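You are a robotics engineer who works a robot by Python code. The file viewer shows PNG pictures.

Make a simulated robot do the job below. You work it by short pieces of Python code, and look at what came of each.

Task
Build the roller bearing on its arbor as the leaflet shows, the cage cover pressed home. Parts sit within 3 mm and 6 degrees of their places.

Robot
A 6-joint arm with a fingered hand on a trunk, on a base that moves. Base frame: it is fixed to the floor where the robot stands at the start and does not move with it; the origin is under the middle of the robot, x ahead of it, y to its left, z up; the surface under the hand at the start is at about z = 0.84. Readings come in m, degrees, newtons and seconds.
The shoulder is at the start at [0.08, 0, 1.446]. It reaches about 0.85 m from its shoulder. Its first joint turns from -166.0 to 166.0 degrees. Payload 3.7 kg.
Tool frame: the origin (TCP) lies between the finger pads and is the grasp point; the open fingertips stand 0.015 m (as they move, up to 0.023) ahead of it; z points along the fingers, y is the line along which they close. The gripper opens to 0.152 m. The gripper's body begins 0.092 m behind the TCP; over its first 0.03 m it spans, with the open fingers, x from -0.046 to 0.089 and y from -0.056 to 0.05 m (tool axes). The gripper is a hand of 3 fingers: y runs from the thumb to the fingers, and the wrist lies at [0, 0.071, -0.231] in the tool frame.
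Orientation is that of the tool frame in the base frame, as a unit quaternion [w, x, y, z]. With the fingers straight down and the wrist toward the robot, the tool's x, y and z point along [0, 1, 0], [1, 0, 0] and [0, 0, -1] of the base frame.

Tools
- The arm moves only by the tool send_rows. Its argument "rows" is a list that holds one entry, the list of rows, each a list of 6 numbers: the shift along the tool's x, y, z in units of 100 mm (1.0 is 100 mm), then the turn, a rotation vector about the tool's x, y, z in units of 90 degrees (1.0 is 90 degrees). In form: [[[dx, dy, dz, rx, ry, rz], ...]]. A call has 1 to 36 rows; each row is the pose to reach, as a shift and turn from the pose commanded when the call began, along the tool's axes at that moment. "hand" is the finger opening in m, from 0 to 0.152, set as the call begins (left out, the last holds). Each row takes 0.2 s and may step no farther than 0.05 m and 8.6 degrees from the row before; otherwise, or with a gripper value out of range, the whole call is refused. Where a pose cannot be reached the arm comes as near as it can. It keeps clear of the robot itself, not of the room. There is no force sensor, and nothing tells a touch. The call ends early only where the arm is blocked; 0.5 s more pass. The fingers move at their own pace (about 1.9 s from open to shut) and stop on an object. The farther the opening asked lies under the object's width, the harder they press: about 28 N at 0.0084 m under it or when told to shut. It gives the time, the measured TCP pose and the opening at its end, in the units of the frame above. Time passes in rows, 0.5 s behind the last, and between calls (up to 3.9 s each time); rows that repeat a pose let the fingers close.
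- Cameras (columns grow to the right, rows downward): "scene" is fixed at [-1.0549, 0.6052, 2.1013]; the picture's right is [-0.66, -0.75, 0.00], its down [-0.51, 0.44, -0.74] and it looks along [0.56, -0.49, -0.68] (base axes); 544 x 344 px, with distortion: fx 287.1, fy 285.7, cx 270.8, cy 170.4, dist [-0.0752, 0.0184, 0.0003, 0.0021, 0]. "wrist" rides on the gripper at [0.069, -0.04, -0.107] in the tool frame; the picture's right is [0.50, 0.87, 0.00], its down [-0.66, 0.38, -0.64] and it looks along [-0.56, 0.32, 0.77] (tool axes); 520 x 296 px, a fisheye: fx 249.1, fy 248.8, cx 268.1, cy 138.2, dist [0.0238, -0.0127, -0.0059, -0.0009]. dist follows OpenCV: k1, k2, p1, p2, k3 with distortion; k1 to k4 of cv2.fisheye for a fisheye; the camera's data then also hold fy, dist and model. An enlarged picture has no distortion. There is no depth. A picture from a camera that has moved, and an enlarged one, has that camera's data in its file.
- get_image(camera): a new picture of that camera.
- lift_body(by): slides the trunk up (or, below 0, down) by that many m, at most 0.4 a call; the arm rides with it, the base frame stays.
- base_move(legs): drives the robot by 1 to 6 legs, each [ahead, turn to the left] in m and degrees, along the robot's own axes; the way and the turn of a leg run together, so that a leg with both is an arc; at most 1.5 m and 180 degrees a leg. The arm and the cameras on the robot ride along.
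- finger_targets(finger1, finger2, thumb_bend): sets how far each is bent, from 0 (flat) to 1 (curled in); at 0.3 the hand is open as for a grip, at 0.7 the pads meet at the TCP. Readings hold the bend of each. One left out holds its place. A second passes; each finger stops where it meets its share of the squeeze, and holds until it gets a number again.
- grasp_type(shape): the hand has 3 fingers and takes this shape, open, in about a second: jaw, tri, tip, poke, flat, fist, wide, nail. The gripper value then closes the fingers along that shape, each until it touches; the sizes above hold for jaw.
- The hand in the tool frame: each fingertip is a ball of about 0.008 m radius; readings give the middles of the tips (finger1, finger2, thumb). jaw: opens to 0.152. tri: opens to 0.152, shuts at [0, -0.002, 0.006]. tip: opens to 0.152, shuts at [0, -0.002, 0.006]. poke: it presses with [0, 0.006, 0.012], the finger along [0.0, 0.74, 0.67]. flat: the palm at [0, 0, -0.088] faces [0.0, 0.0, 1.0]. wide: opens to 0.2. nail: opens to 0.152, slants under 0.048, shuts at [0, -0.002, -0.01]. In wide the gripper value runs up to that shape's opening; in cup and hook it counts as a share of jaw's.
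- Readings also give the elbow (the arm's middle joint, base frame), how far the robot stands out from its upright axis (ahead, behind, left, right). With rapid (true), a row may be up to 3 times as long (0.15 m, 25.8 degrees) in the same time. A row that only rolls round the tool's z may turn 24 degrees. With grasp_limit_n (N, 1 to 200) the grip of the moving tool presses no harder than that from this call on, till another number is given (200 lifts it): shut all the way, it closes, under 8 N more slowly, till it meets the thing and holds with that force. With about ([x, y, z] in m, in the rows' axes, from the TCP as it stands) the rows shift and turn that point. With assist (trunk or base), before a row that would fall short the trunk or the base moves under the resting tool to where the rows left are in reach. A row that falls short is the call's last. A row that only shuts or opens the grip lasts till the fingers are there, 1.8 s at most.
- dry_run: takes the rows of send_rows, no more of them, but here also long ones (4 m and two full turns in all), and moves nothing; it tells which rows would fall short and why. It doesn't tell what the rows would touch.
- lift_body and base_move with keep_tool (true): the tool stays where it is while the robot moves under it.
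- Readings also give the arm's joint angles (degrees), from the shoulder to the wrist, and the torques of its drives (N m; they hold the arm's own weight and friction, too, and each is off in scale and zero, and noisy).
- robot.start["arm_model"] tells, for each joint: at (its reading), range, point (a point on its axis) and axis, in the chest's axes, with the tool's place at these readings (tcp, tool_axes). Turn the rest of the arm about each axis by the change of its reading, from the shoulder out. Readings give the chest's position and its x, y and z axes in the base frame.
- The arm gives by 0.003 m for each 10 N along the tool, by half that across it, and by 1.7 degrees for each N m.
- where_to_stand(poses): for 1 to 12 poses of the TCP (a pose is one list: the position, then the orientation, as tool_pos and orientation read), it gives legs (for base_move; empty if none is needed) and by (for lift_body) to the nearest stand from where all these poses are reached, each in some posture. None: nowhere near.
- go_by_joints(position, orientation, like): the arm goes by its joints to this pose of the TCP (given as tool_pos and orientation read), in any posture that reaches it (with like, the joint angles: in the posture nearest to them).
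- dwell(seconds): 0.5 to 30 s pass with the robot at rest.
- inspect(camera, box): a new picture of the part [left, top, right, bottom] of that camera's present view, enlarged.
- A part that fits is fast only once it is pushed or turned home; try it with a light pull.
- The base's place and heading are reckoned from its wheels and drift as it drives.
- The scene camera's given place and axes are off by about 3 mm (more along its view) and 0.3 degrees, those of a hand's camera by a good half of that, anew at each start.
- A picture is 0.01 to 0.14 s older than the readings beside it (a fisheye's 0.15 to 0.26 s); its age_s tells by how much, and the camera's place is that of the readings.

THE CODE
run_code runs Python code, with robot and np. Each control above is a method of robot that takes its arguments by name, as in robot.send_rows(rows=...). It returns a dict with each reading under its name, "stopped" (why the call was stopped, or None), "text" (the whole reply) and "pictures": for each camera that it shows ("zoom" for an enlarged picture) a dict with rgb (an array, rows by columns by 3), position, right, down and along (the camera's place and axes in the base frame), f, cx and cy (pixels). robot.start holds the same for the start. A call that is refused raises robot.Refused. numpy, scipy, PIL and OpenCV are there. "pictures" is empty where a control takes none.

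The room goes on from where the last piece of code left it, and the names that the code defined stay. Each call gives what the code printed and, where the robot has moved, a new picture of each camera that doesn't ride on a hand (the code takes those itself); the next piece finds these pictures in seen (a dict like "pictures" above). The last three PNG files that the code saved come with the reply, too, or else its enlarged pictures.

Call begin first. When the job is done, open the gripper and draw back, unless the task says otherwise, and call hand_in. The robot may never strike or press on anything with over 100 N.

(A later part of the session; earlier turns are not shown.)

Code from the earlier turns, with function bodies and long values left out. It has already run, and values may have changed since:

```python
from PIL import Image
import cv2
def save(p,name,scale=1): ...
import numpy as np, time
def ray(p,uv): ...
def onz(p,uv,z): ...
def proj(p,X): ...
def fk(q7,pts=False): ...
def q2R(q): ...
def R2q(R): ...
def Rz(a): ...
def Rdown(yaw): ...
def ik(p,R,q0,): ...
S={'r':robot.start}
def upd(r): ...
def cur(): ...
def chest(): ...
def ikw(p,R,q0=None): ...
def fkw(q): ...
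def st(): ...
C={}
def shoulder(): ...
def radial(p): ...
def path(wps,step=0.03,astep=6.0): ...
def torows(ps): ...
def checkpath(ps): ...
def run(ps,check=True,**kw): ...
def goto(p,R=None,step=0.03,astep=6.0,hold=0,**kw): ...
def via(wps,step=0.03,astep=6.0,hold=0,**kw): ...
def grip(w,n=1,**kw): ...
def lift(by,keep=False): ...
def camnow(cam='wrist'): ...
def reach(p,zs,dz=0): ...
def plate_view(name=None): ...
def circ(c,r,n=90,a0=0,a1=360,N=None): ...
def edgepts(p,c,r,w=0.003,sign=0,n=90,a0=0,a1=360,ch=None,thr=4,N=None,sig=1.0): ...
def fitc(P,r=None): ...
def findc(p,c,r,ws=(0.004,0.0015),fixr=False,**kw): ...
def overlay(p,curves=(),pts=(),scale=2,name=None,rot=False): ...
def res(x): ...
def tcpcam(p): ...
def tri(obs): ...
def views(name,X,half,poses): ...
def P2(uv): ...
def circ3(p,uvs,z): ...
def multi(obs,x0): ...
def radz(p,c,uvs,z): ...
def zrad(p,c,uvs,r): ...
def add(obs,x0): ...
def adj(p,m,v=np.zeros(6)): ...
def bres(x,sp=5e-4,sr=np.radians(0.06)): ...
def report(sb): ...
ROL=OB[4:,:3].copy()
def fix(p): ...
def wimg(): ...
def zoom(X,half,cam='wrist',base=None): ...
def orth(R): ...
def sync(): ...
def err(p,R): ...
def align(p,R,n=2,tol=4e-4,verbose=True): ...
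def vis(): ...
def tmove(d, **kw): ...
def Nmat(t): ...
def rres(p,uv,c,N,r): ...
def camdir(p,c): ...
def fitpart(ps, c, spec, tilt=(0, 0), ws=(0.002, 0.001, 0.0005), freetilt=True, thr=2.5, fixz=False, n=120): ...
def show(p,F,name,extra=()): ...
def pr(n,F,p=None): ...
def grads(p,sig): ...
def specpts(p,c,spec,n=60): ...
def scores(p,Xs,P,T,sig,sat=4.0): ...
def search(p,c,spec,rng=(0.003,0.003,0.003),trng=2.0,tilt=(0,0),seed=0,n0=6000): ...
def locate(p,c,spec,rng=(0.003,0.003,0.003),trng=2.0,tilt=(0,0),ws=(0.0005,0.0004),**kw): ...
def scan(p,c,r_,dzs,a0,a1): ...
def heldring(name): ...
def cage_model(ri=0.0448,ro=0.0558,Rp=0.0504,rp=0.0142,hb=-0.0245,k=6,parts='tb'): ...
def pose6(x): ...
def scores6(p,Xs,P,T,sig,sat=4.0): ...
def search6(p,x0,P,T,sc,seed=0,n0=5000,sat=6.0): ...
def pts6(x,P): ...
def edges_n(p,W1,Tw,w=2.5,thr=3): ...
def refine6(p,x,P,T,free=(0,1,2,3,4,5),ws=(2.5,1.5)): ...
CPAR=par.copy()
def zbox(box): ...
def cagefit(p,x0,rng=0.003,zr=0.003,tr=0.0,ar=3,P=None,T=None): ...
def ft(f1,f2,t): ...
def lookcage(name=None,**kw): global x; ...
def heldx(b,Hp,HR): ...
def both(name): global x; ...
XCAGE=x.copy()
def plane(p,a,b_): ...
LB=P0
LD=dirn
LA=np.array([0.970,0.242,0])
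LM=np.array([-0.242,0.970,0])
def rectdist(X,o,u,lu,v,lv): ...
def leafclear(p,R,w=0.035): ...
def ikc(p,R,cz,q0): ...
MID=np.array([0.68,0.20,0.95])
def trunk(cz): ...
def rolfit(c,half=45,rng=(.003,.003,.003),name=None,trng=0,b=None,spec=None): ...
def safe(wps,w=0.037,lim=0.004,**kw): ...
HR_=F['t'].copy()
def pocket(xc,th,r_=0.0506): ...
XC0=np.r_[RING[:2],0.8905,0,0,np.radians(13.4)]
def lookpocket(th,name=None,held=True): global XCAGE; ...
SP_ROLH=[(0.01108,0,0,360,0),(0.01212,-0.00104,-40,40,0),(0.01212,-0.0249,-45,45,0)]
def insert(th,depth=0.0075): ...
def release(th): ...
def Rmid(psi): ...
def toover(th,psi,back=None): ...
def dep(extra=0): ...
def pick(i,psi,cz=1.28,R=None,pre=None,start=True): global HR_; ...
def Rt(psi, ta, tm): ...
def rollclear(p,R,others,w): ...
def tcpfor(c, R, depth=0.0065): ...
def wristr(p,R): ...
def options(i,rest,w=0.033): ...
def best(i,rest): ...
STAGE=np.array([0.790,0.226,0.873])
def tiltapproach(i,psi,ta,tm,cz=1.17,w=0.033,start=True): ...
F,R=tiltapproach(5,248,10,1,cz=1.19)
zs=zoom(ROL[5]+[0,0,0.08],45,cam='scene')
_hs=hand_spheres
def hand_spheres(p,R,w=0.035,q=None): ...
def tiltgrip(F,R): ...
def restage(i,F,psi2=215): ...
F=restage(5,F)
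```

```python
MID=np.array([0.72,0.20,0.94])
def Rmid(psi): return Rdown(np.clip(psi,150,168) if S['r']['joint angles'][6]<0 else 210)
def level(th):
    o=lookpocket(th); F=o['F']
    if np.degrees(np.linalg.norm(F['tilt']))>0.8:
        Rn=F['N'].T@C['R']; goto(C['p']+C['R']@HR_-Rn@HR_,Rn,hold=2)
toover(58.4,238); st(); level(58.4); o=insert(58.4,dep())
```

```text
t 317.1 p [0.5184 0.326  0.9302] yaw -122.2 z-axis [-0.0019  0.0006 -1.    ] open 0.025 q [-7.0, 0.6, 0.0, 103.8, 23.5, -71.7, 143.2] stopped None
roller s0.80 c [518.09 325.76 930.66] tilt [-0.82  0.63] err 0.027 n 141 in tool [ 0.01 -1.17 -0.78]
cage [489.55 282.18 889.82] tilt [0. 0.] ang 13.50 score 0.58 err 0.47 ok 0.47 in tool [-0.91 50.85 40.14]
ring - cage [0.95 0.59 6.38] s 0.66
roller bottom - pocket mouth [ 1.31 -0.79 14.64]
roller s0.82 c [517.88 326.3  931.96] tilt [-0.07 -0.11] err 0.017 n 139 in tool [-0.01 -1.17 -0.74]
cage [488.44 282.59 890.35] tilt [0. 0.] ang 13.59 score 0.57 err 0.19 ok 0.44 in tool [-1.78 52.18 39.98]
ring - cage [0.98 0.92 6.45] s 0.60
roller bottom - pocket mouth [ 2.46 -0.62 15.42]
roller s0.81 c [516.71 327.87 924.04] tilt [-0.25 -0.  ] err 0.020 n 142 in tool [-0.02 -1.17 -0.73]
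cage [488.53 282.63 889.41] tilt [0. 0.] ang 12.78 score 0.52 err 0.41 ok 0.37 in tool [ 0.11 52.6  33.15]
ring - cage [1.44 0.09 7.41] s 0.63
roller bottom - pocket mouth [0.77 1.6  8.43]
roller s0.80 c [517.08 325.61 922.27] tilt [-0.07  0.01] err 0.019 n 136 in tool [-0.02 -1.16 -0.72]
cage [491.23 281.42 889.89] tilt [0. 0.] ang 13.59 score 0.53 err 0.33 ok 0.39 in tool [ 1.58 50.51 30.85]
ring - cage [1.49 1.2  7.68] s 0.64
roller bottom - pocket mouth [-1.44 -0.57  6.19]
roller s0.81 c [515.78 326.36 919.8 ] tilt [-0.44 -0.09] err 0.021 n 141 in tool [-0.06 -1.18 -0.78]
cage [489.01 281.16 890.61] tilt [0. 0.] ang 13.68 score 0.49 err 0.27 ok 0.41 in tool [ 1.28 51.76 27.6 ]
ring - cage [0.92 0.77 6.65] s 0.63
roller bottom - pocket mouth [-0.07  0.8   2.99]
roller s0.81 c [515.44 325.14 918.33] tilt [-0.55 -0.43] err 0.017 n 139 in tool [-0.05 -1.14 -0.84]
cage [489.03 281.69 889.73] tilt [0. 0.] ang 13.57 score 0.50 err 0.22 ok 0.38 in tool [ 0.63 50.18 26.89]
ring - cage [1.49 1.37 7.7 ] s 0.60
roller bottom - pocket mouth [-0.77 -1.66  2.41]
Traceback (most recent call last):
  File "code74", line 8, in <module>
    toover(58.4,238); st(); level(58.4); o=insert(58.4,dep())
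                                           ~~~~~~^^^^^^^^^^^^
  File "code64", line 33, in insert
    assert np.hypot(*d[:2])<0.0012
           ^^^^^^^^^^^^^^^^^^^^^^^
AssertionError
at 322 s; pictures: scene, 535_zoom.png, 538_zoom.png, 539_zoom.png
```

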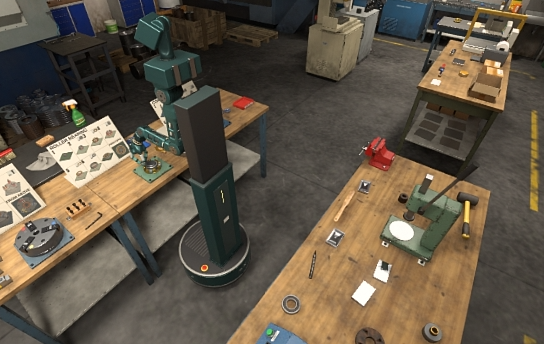

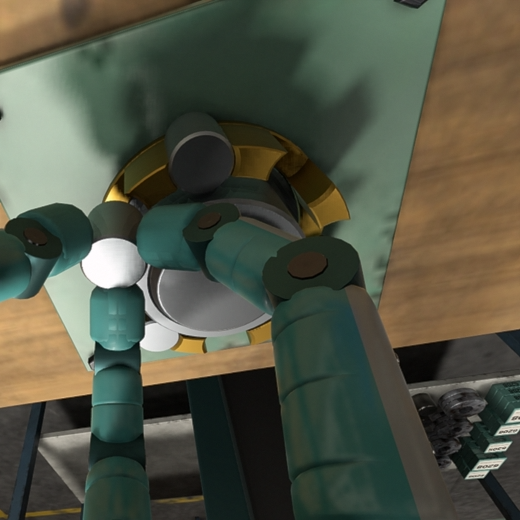

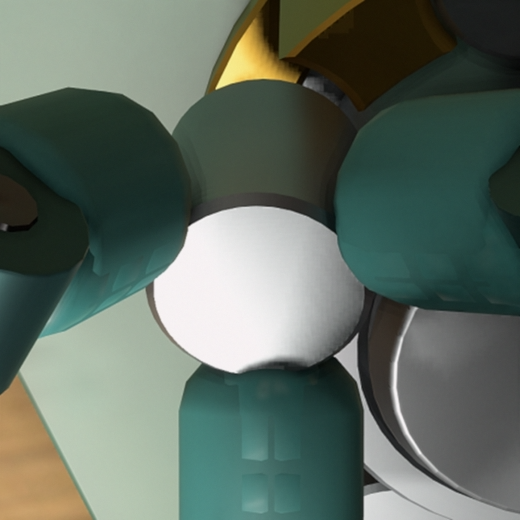

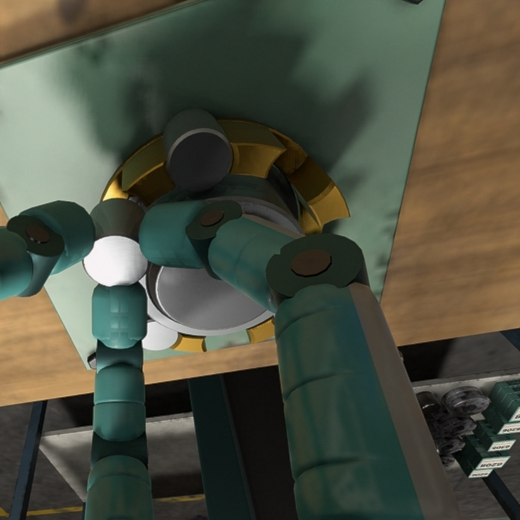

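```python
SEATED=[238.4,13.4,148.4]
ROFF=np.array([0.00047,0.00049,0.0066])
def ringpts(off,ang):
    P=[];T=[]; t=np.radians(np.arange(0,360,4))
    o=Rz(-np.degrees(ang))@off
    for r_,dz in ((0.0365,0),(0.0314,0),(0.038,-0.0015)):
        P.append(np.c_[r_*np.cos(t),r_*np.sin(t),dz+0*t]+o); T.append(np.c_[-np.sin(t),np.cos(t),0*t])
    return np.vstack(P),np.vstack(T)
def occupied(Q,xc):
    L=(Q-xc[:3])@pose6(xc); r_=np.hypot(L[...,0],L[...,1]); z_=L[...,2]; a=np.arctan2(L[...,1],L[...,0])
    k=np.round(a/(np.pi/4)); dp=np.hypot(L[...,0]-0.0505*np.cos(k*np.pi/4),L[...,1]-0.0505*np.sin(k*np.pi/4))
    occ=(r_>0.0455)&(r_<0.0555)&(z_<-0.0003)&(dp>0.013)
    ks=[int(np.round((th-np.degrees(xc[5]))/45))%8 for th in SEATED]
    occ|=np.isin(k.astype(int)%8,ks)&(dp<0.0125)&(z_<0)
    Q2=Q-xc[:3]-ROFF; r2=np.hypot(Q2[...,0],Q2[...,1]); z2=Q2[...,2]
    occ|=(r2<0.0376)&(z2<-0.0004)&(r2-z2<0.0362+1)&(r2+z2<0.0362)
    occ|=(r2<0.0297)&(z2<0.0072)&(r2+z2<0.0342)
    return occ
def visible(p,W1,xc,w,held=None):
    d=p['position']-W1; L=np.linalg.norm(d,axis=1); d/=L[:,None]
    s=np.arange(0.0015,0.05,0.001); Q=W1[:,None]+d[:,None]*s[None,:,None]
    v=~occupied(Q,xc).any(1)
    X,r_=_hs(p['tp'],p['tR'],w); X,r_=X[:48],r_[:48]+0.002
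    if held is not None:
        X=np.vstack([X,[held-[0,0,h] for h in (0.003,0.013,0.022)]]); r_=np.r_[r_,[0.0145]*3]
    A=X[None]-W1[:,None]; t=np.einsum('nkj,nj->nk',A,d); dist=np.linalg.norm(A-t[...,None]*d[:,None],axis=2)
    return v&~((dist<r_)&(t>0)&(t<L[:,None])).any(1)
CP2,CT2=cage_model(*CPAR,k=9)
def asmfit(b,x0,held=None,name=None,freering=False):
    w=S['r']['opening']; z=zoom(x0[:3]-[0,0,0.006],100,base=b)
    RP,RT=ringpts(ROFF,x0[5]); P=np.vstack([CP2,RP]); T=np.vstack([CT2,RT]); isr=np.arange(len(P))>=len(CP2)
    v=visible(z,pts6(x0,P),x0,w,held)
    x,s=search6(z,x0,P[v],T[v],[.003,.003,.002,0,0,np.radians(1.2)],n0=6000)
    v=visible(z,pts6(x,P),x,w,held)
    x,e,ok=refine6(z,x,P[v],T[v],[0,1,2,5],ws=(2.0,1.5))
    off=ROFF
    if freering:
        xr,_,_=refine6(z,x,P[v&isr],T[v&isr],[0,1],ws=(3,2.0,1.5)); xx,_,_=refine6(z,x,P[v&~isr],T[v&~isr],[0,1,5],ws=(3,2.0,1.5))
        off=ROFF+xr[:3]-xx[:3]; x=xx
    print('asm',(x[:3]*1e3).round(2),'ang %.2f s %.2f err %.2f ok %.2f n %d'%(np.degrees(x[5]),s,e,ok,v.sum()),'ring off',(off*1e3).round(2))
    if name: overlay(z,[pts6(x,P[v])],name=name)
    return x,off,s
def lookpocket(th,name=None,held=True):
    global XCAGE,ROFF
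    b=wimg(); out={}; hc=None
    if held:
        g=b['tp']+b['tR']@HR_; z=zoom(g-[0,0,0.006],50,base=b)
        F=locate(z,g,SP_ROLH,rng=(.002,.002,.003),trng=4,ws=(0.0004,0.0003)); pr('roller s%.2f'%F['score'],F,z)
        out['F']=F; out['bot']=F['c']-F['N'][:,2]*0.0259; hc=F['c']
    xc,off,s=asmfit(b,np.r_[XC0[:5],XCAGE[5]],hc,name,freering=not held); XCAGE=xc
    if not held and s>0.6: ROFF=off
    pk=pocket(xc,th); u=(pk-xc[:3]-ROFF)*[1,1,0]; rr=np.linalg.norm(u); pk=pk+u/rr*max(0,0.0504-rr)
    out['pk']=pk; out['xc']=xc
    if held: out['d']=out['bot']-pk; print('   roller bottom - pocket mouth',(out['d']*1e3).round(2))
    return out
XC0[:3]=[0.4895,0.2820,0.8902]
o=lookpocket(58.4,'a.png'); o=lookpocket(58.4)
```

```text
roller s0.82 c [515.45 325.14 918.34] tilt [-0.55 -0.43] err 0.018 n 139 in tool [-0.05 -1.14 -0.85]
asm [489.1  281.75 889.79] ang 13.65 s 0.74 err 0.23 ok 0.68 n 200 ring off [0.47 0.49 6.6 ]
   roller bottom - pocket mouth [-0.02 -0.48  2.65]
roller s0.82 c [515.45 325.13 918.34] tilt [-0.55 -0.43] err 0.018 n 139 in tool [-0.04 -1.14 -0.85]
asm [489.11 281.75 889.81] ang 13.65 s 0.73 err 0.23 ok 0.67 n 200 ring off [0.47 0.49 6.6 ]
   roller bottom - pocket mouth [-0.04 -0.47  2.63]
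at 322 s; pictures: a.png
```

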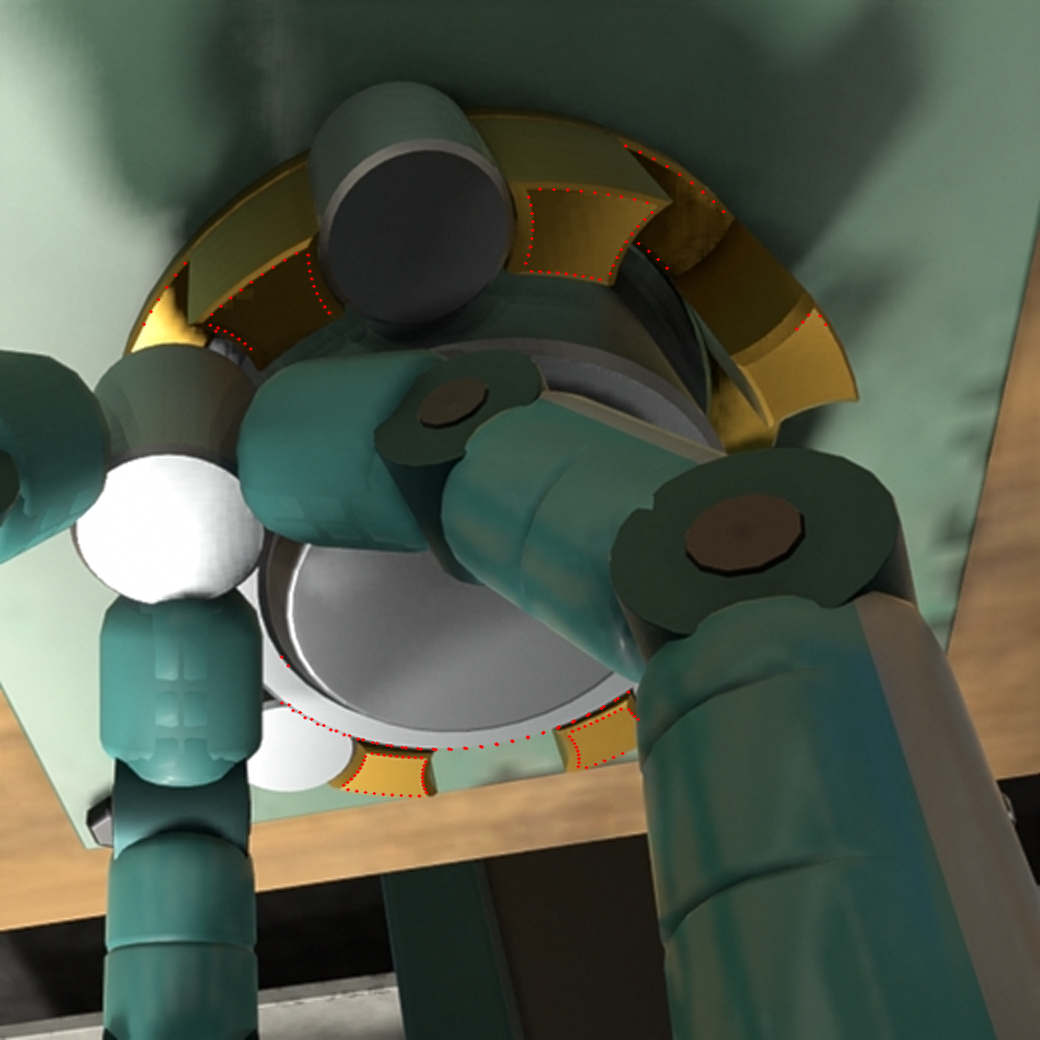

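```python
def enter(th,o,depth):
    d=o['d']; assert np.hypot(*d[:2])<0.0012
    goto(C['p']-[d[0]*.7,d[1]*.7,d[2]+0.004],step=0.002,hold=2); o=lookpocket(th); d=o['d']
    goto(C['p']-[d[0]*.4,d[1]*.4,d[2]+depth],step=0.002,hold=2); o=lookpocket(th,'a.png'); d=o['d']
    print('in: %.1f mm'%(-d[2]*1e3)); return o
def release(th):
    r=grip(0.029,n=2)
    goto(C['p']+[0,0,0.045],step=0.008,hold=2,hand=0.037); SEATED.append(th)
    o=lookpocket(th,'b.png',held=False)
    F=rolfit(o['pk'],half=45,rng=(.002,.002,.004)); print('SEATED roller top - pocket mouth',((F['c']-o['pk'])*1e3).round(2))
def okay(o): return o['d'][2]<-0.005 and np.hypot(*o['d'][:2])<0.001 and np.degrees(np.linalg.norm(o['F']['tilt']))<2.5
o=enter(58.4,o,dep())
if okay(o): release(58.4)
```

```text
roller s0.77 c [515.25 326.72 911.27] tilt [-0.37 -0.31] err 0.022 n 124 in tool [-0.02 -1.12 -0.76]
asm [489.07 283.3  890.61] ang 13.73 s 0.72 err 0.25 ok 0.65 n 176 ring off [0.47 0.49 6.6 ]
   roller bottom - pocket mouth [-0.18 -0.4  -5.24]
roller s0.76 c [517.06 325.59 906.85] tilt [-0.29 -0.31] err 0.021 n 126 in tool [-0.   -1.14 -0.76]
asm [492.08 282.8  890.74] ang 13.84 s 0.74 err 0.28 ok 0.71 n 159 ring off [0.47 0.49 6.6 ]
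   roller bottom - pocket mouth [-1.31 -1.03 -9.8 ]
in: 9.8 mm
at 325 s; pictures: scene, a.png
```

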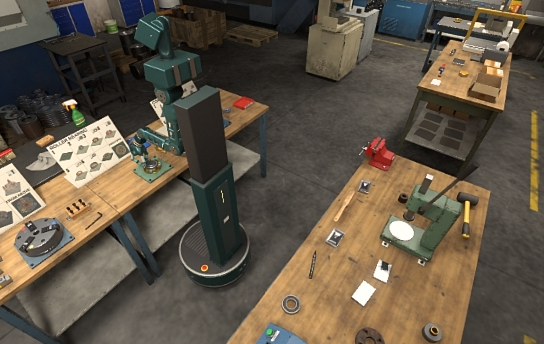

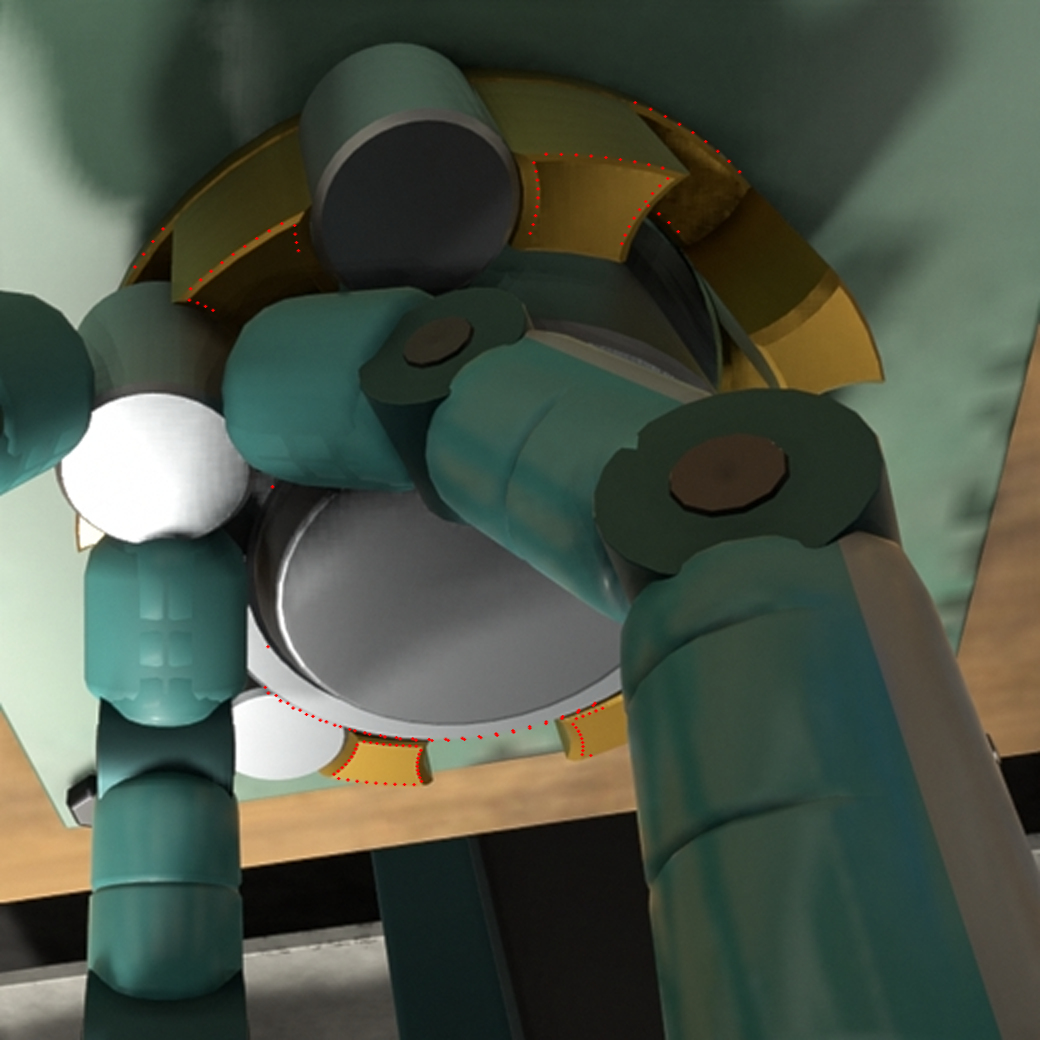

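```python
XCAGE[5]=np.radians(13.65)
release(58.4)
rest=[3,4,6,7]; k=best(3,rest)
```

```text
asm [490.82 281.76 890.74] ang 13.75 s 0.91 err 0.27 ok 0.85 n 410 ring off [0.75 0.69 6.6 ]
roller s0.98 c [517.13 325.91 889.31] tilt [-0.  0.] err 0.021 n 182 in tool [-0.17 -1.02 63.33]
SEATED roller top - pocket mouth [-0.34  0.23 -1.43]
R3 lim 0.003 [ 10.198  248.       2.      10.       0.0124   0.003 ]
at 327 s; pictures: scene, b.png
```

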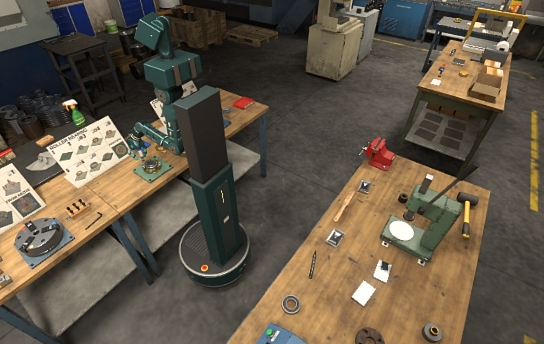

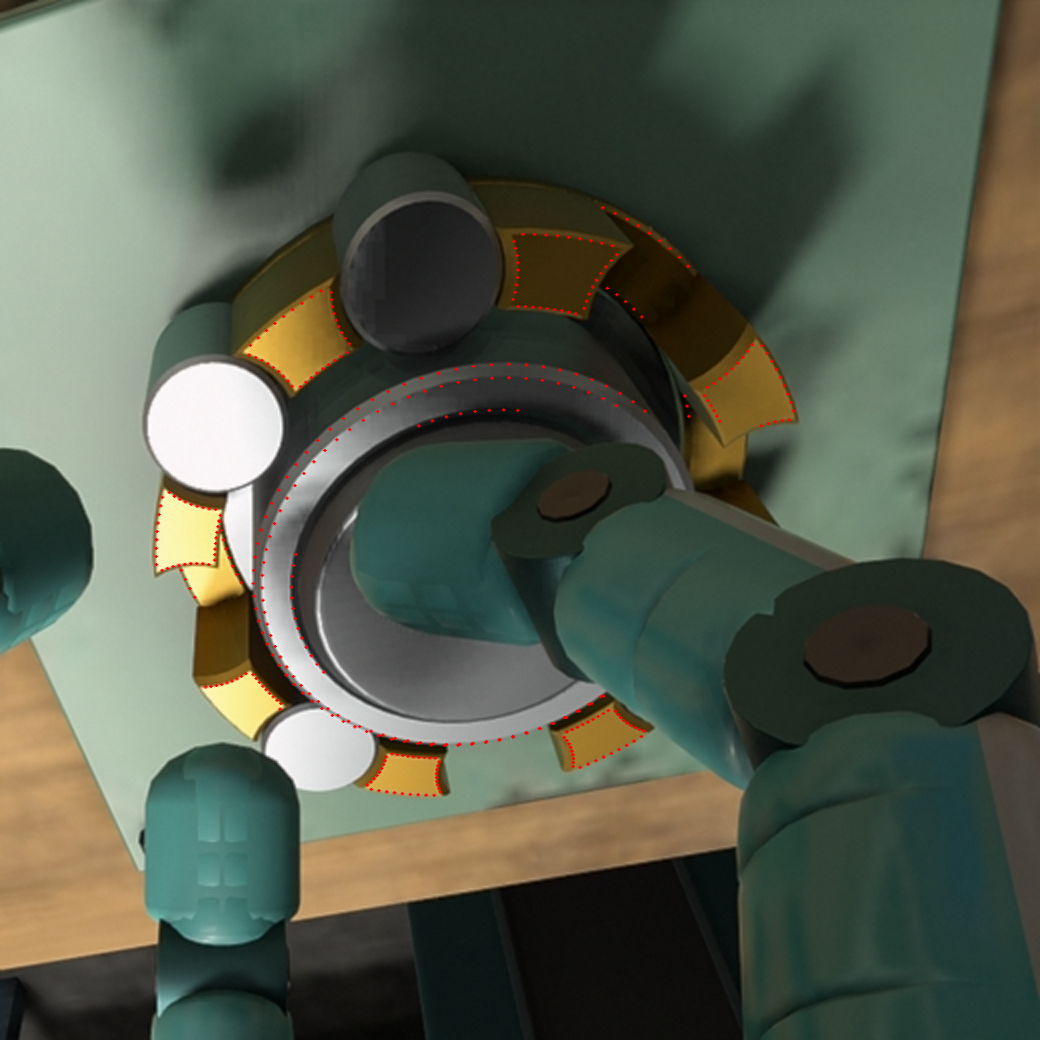

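```python
def tiltapproach(i,psi,ta,tm,cz=1.2,w=0.033):
    R=Rt(psi,ta,tm); p=tcpfor(ROL[i],R)
    goto(np.r_[C['p'][:2],max(C['p'][2],0.945)],step=0.02,hand=w)
    goto(MID,Rdown(210)); trunk(cz)
    safe([(p-LM*0.05-LA*0.02+[0,0,0.045],R),(p-LM*0.01+[0,0,0.03],R)],w=w,step=0.015,hold=3); st()
    F=rolfit(ROL[i],rng=(.004,.004,.003)); assert F['score']>0.7
    goto(C['p']+(tcpfor(F['c'],R)-F['z']['tp'])+[0,0,0.02],step=0.005,hold=2)
    F=rolfit(F['c']); assert F['score']>0.7
    save(wimg(),'b.png',2)
    zs=zoom(ROL[i]+[0,0,0.08],45,cam='scene'); save(zs,'a.png',2)
    return F,R
F,R=tiltapproach(3,248,2,10,cz=1.22)
```

```text
t 337.7 p [0.804  0.2706 0.8993] yaw -112.5 z-axis [-0.0098  0.1784 -0.9839] open 0.033 q [13.8, 60.8, 0.0, 42.8, 46.1, -84.8, 118.5] stopped None
roller s0.99 c [802.71 277.43 873.59] tilt [-0.  0.] err 0.021 n 183 in tool [-1.64 -2.76 27.42]
roller s0.98 c [802.63 277.64 873.16] tilt [-0.  0.] err 0.025 n 182 in tool [ 0.22  1.1  17.79]
at 339 s; pictures: scene, b.png, a.png
```

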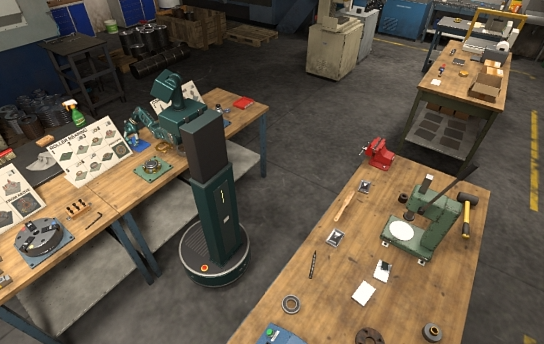

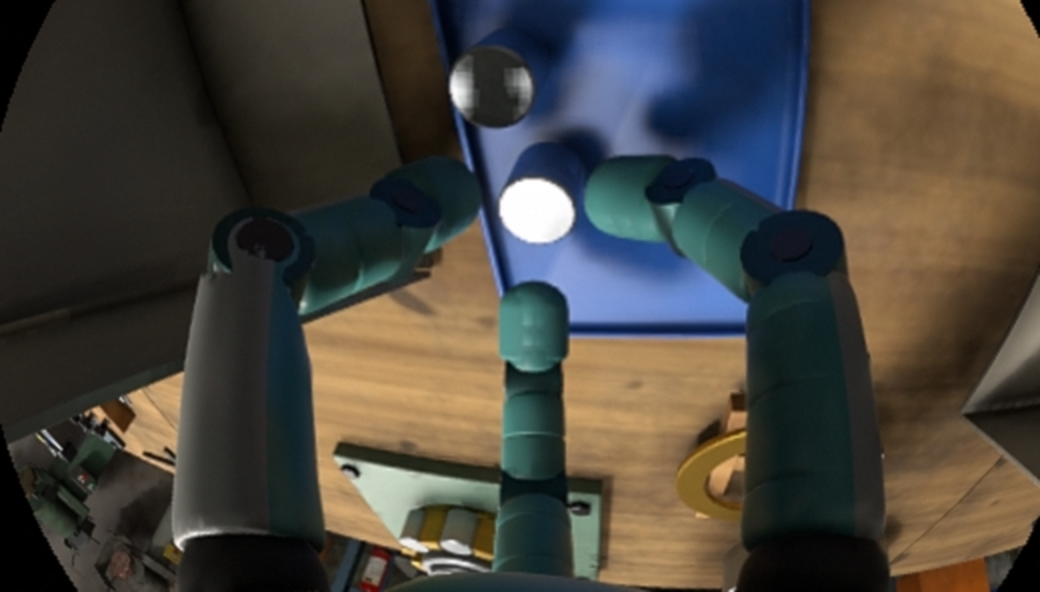

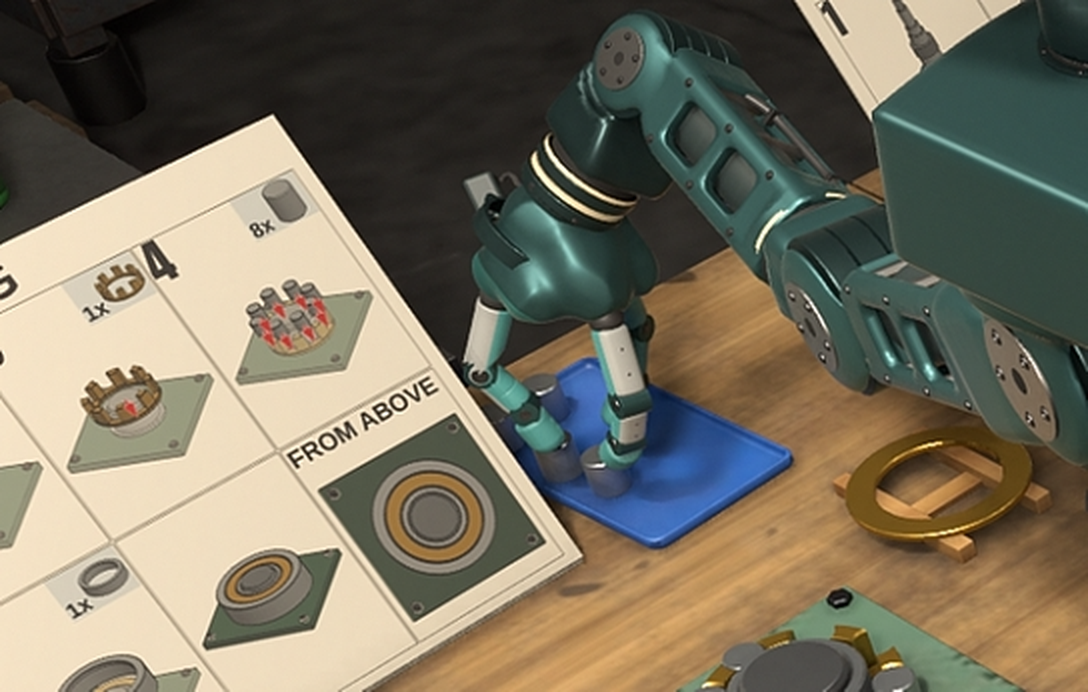

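```python
b=wimg(); X,r_=hand_spheres(b['tp'],b['tR'],0.033)
zs=zoom(ROL[3]+[0,0,0.08],30,cam='scene')
im=overlay(zs,[np.array([LB+LD*s for s in np.arange(0,0.31,0.01)])])
for x_,rr in zip(X,r_):
    u=proj(zs,x_)[0]; dep_=(x_-zs['position'])@zs['along']; cv2.circle(im,(int(u[0]*2),int(u[1]*2)),int(2*zs['f']*rr/dep_),(255,255,0),1,cv2.LINE_AA)
Image.fromarray(im).save('a.png')
im=overlay(b,[np.array([LB+LD*s for s in np.arange(0,0.31,0.005)]),X[:48]]); Image.fromarray(im).save('b.png')
for dz in (0,0.01,0.02): print(leafclear(b['tp']-[0,0,dz],b['tR'],0.033))
```

```text
(np.float64(0.017376965108953497), 43, np.float64(0.0800266515921857))
(np.float64(0.020320755378343592), 43, np.float64(0.07818576735417607))
(np.float64(0.023402300928231683), 44, np.float64(0.07649848881300811))
at 339 s; pictures: a.png, b.png
```

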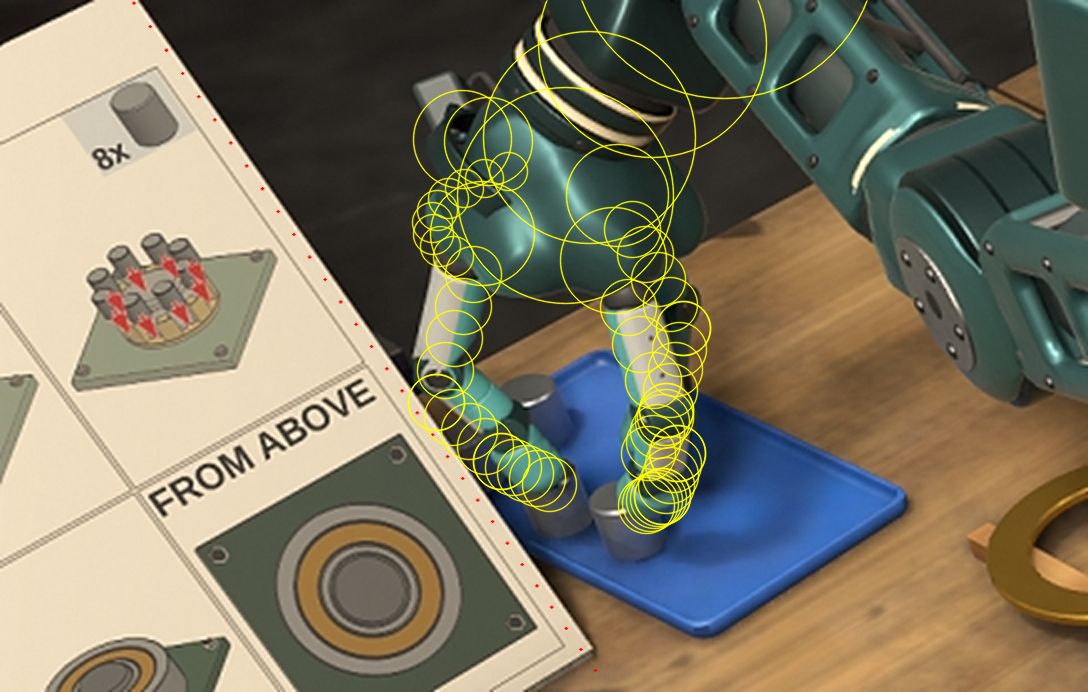

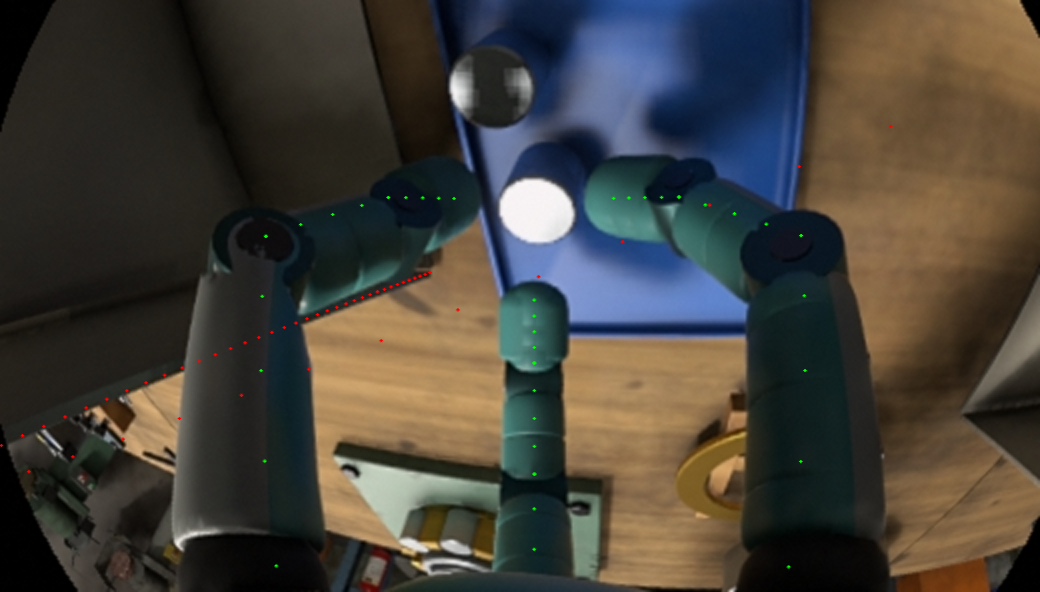

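```python
def insert(th):
    o=lookpocket(th); d=o['d']; assert np.hypot(*d[:2])<0.005
    goto(C['p']-[d[0],d[1],d[2]-0.008],step=0.004,hold=2); o=lookpocket(th); d=o['d']
    if np.hypot(*d[:2])>0.0008:
        goto(C['p']-[d[0]*.7,d[1]*.7,0.001],step=0.004,hold=2); o=lookpocket(th); d=o['d']
    goto(C['p']-[d[0]*.6,d[1]*.6,d[2]-0.0025],step=0.003,hold=2); o=lookpocket(th); d=o['d']
    for _ in range(2):
        if np.hypot(*d[:2])>0.0007:
            goto(C['p']-[d[0]*.7,d[1]*.7,0.0003],step=0.004,hold=2); o=lookpocket(th); d=o['d']
    return enter(th,o,dep(0.0005))
F=tiltgrip(F,R); F=restage(3,F)
toover(283.4,223); level(283.4); o=insert(283.4)
if okay(o): release(283.4)
```

```text
roller s0.97 c [803.42 277.27 875.02] tilt [-0.  0.] err 0.027 n 181 in tool [-1.07 -2.07 -3.97]
off [-0.1199  0.5226  1.693 ]
0.0199 [[0.0145, 0.0093, 0.0066], [-0.0164, 0.0091, 0.006], [-0.0001, -0.0172, 0.0053]]
roller s0.94 c [803.05 275.51 874.9 ] tilt [0.73 0.33] err 0.024 n 170 in tool [-0.65 -0.39 -4.23]
roller s0.94 c [803.4  276.38 882.46] tilt [1.78 0.09] err 0.025 n 168 in tool [-0.57 -0.3  -4.37]
roller s0.94 c [788.46 224.66 877.33] tilt [1.7  0.16] err 0.028 n 170 in tool [-0.52 -0.35 -4.41]
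roller s0.98 c [788.45 226.18 872.54] tilt [0. 0.] err 0.029 n 183 in tool [-1.11 -1.38 27.05]
roller s0.98 c [787.65 226.89 873.52] tilt [0. 0.] err 0.024 n 183 in tool [ 0.13 -0.77 13.72]
roller s0.98 c [787.6  225.86 874.33] tilt [0. 0.] err 0.036 n 183 in tool [0.05 0.67 0.47]
0.0214 [[0.0144, 0.009, 0.0045], [-0.0157, 0.0085, 0.0058], [-0.0003, -0.0177, 0.0042]]
roller s0.84 c [787.59 225.4  884.25] tilt [-1.33  0.37] err 0.020 n 137 in tool [ 0.15  0.13 -0.16]
roller s0.82 c [500.43 231.56 929.31] tilt [-0.89  0.21] err 0.022 n 138 in tool [ 0.29  0.16 -0.21]
asm [489.5  282.22 890.52] ang 13.74 s 0.88 err 0.25 ok 0.85 n 246 ring off [0.75 0.69 6.6 ]
   roller bottom - pocket mouth [-1.17 -1.91 12.89]
roller s0.81 c [501.2  231.48 929.9 ] tilt [-0.21  0.4 ] err 0.026 n 133 in tool [ 0.26  0.17 -0.18]
asm [490.5  281.85 890.35] ang 13.59 s 0.86 err 0.25 ok 0.85 n 255 ring off [0.75 0.69 6.6 ]
   roller bottom - pocket mouth [-1.37 -1.28 13.65]
roller s0.81 c [502.51 234.28 924.71] tilt [-0.28  0.56] err 0.029 n 133 in tool [ 0.26  0.17 -0.17]
asm [490.7  283.48 890.65] ang 13.63 s 0.87 err 0.25 ok 0.85 n 230 ring off [0.75 0.69 6.6 ]
   roller bottom - pocket mouth [-0.37 -0.16  8.17]
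roller s0.81 c [502.29 233.76 918.5 ] tilt [-0.17  0.51] err 0.025 n 133 in tool [ 0.27  0.17 -0.19]
asm [490.4  282.93 890.5 ] ang 13.69 s 0.86 err 0.25 ok 0.84 n 215 ring off [0.75 0.69 6.6 ]
   roller bottom - pocket mouth [-0.31 -0.09  2.11]
roller s0.78 c [501.46 232.8  911.5 ] tilt [-0.37  0.51] err 0.025 n 124 in tool [ 0.26  0.17 -0.17]
asm [489.46 281.97 889.42] ang 13.69 s 0.88 err 0.24 ok 0.85 n 196 ring off [0.75 0.69 6.6 ]
   roller bottom - pocket mouth [-0.2  -0.18 -3.81]
roller s0.77 c [502.6  232.7  908.15] tilt [0.08 0.32] err 0.027 n 123 in tool [ 0.29  0.15 -0.23]
asm [490.9  282.39 890.01] ang 13.62 s 0.90 err 0.25 ok 0.85 n 178 ring off [0.75 0.69 6.6 ]
   roller bottom - pocket mouth [-0.36 -0.48 -7.76]
in: 7.8 mm
asm [489.82 281.89 890.03] ang 13.63 s 0.89 err 0.28 ok 0.84 n 386 ring off [0.76 0.38 6.6 ]
roller s0.96 c [501.49 232.68 888.72] tilt [0. 0.] err 0.021 n 177 in tool [ 0.03  1.71 64.34]
SEATED roller top - pocket mouth [-0.26 -0.04 -1.31]
at 376 s; pictures: scene, c.png, a.png, b.png
```

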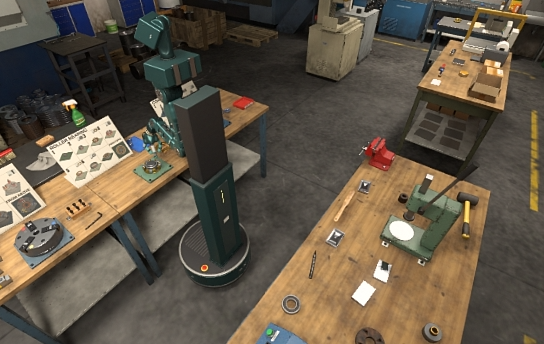

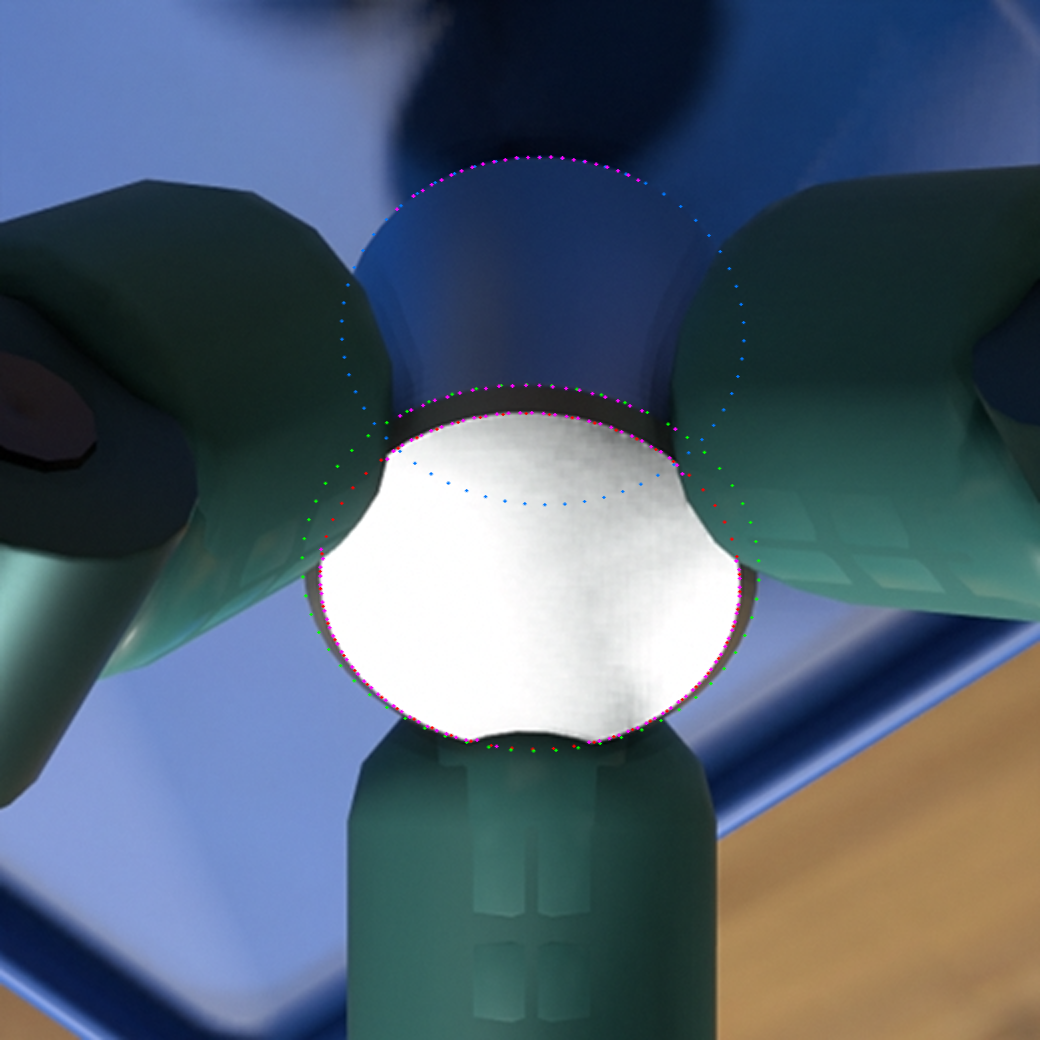

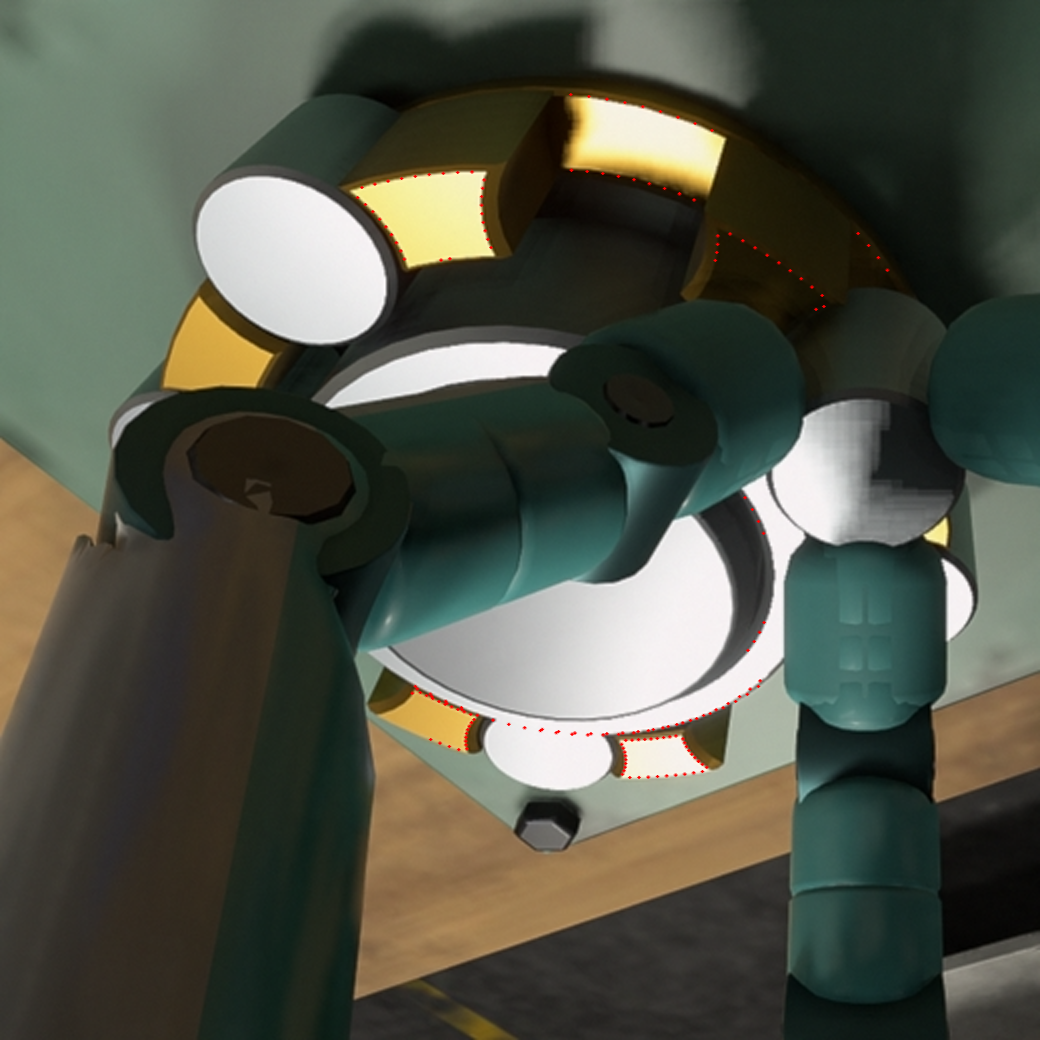

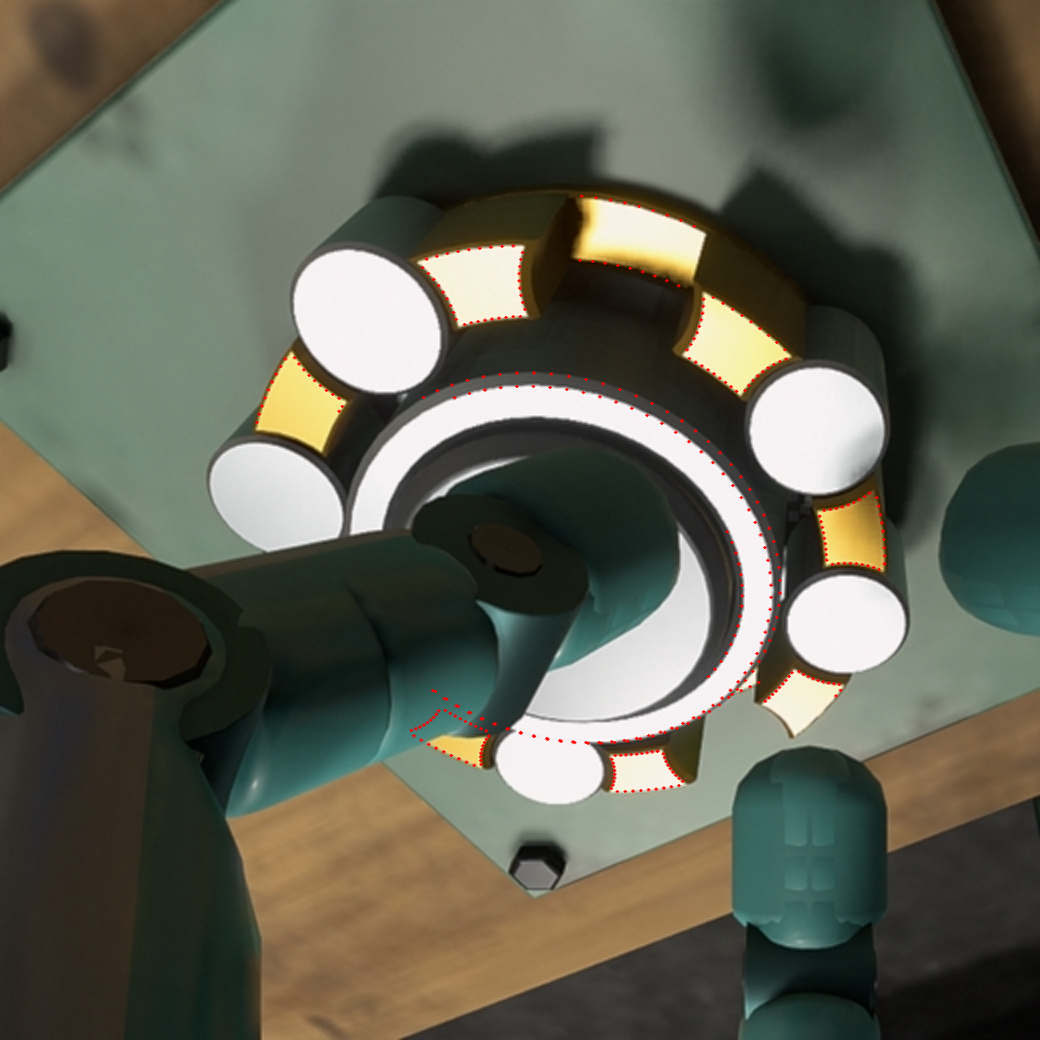

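```python
def chk(i,psi,ta,tm,rest):
    R=Rt(psi,ta,tm); p=tcpfor(ROL[i],R)
    lc=min(leafclear(p+[0,0,dz],R,0.033)[0] for dz in (0,0.015,0.03)); rc=rollclear(p,R,[ROL[j] for j in rest if j!=i],0.033)
    print('leaf %.4f rollers %.4f wrist %.3f'%(lc,rc,wristr(p,R))); assert lc>0.012 and rc>0.002 and wristr(p,R)<0.598
chk(4,232,4,8,[4,6,7])
F,R=tiltapproach(4,232,4,8,cz=1.2)
F=tiltgrip(F,R); F=restage(4,F)
toover(193.4,253); level(193.4); o=insert(193.4)
if okay(o): release(193.4)
```

```text
leaf 0.0089 rollers 0.0096 wrist 0.589
Traceback (most recent call last):
  File "code81", line 6, in <module>
    chk(4,232,4,8,[4,6,7])
    ~~~^^^^^^^^^^^^^^^^^^^
  File "code81", line 5, in chk
    print('leaf %.4f rollers %.4f wrist %.3f'%(lc,rc,wristr(p,R))); assert lc>0.012 and rc>0.002 and wristr(p,R)<0.598
                                                                           ^^^^^^^^^^^^^^^^^^^^^^^^^^^^^^^^^^^^^^^^^^^
AssertionError
at 376 s; pictures: none, as the robot has not moved
```

```python
for i,rs_ in [(4,[4,6,7]),(6,[6,7]),(7,[7])]:
    O=options(i,rs_); K=O[O[:,5]>0.003]; K=K[np.argsort(K[:,0]-np.minimum(K[:,4],0.022)*900-np.minimum(K[:,5],0.008)*400)]; print(i); print(K[:5].round(4))
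```

```text
4
[[ 14.5602 232.       4.      14.       0.0227   0.0094]
 [ 14.5602 236.       4.      14.       0.0217   0.0117]
 [ 15.2315 232.       6.      14.       0.0225   0.01  ]
 [ 12.6491 232.       4.      12.       0.0187   0.0095]
 [ 15.2315 236.       6.      14.       0.0215   0.0123]]
6
[[ 14.     216.      14.       0.       0.0363   0.0031]
 [ 16.     228.      16.       0.       0.0349   0.008 ]
 [ 14.1421 216.      14.       2.       0.0408   0.0031]
 [ 16.     224.      16.       0.       0.0359   0.0063]
 [ 16.1245 224.      16.       2.       0.0402   0.0063]]
7
[[ 17.2047 220.      14.      10.       0.0212   1.    ]
 [ 16.9706 208.      12.      12.       0.0205   1.    ]
 [ 18.4391 220.      14.      12.       0.0224   1.    ]
 [ 18.4391 196.      12.      14.       0.0221   1.    ]
 [ 16.9706 204.      12.      12.       0.0203   1.    ]]
at 376 s; pictures: none, as the robot has not moved
```

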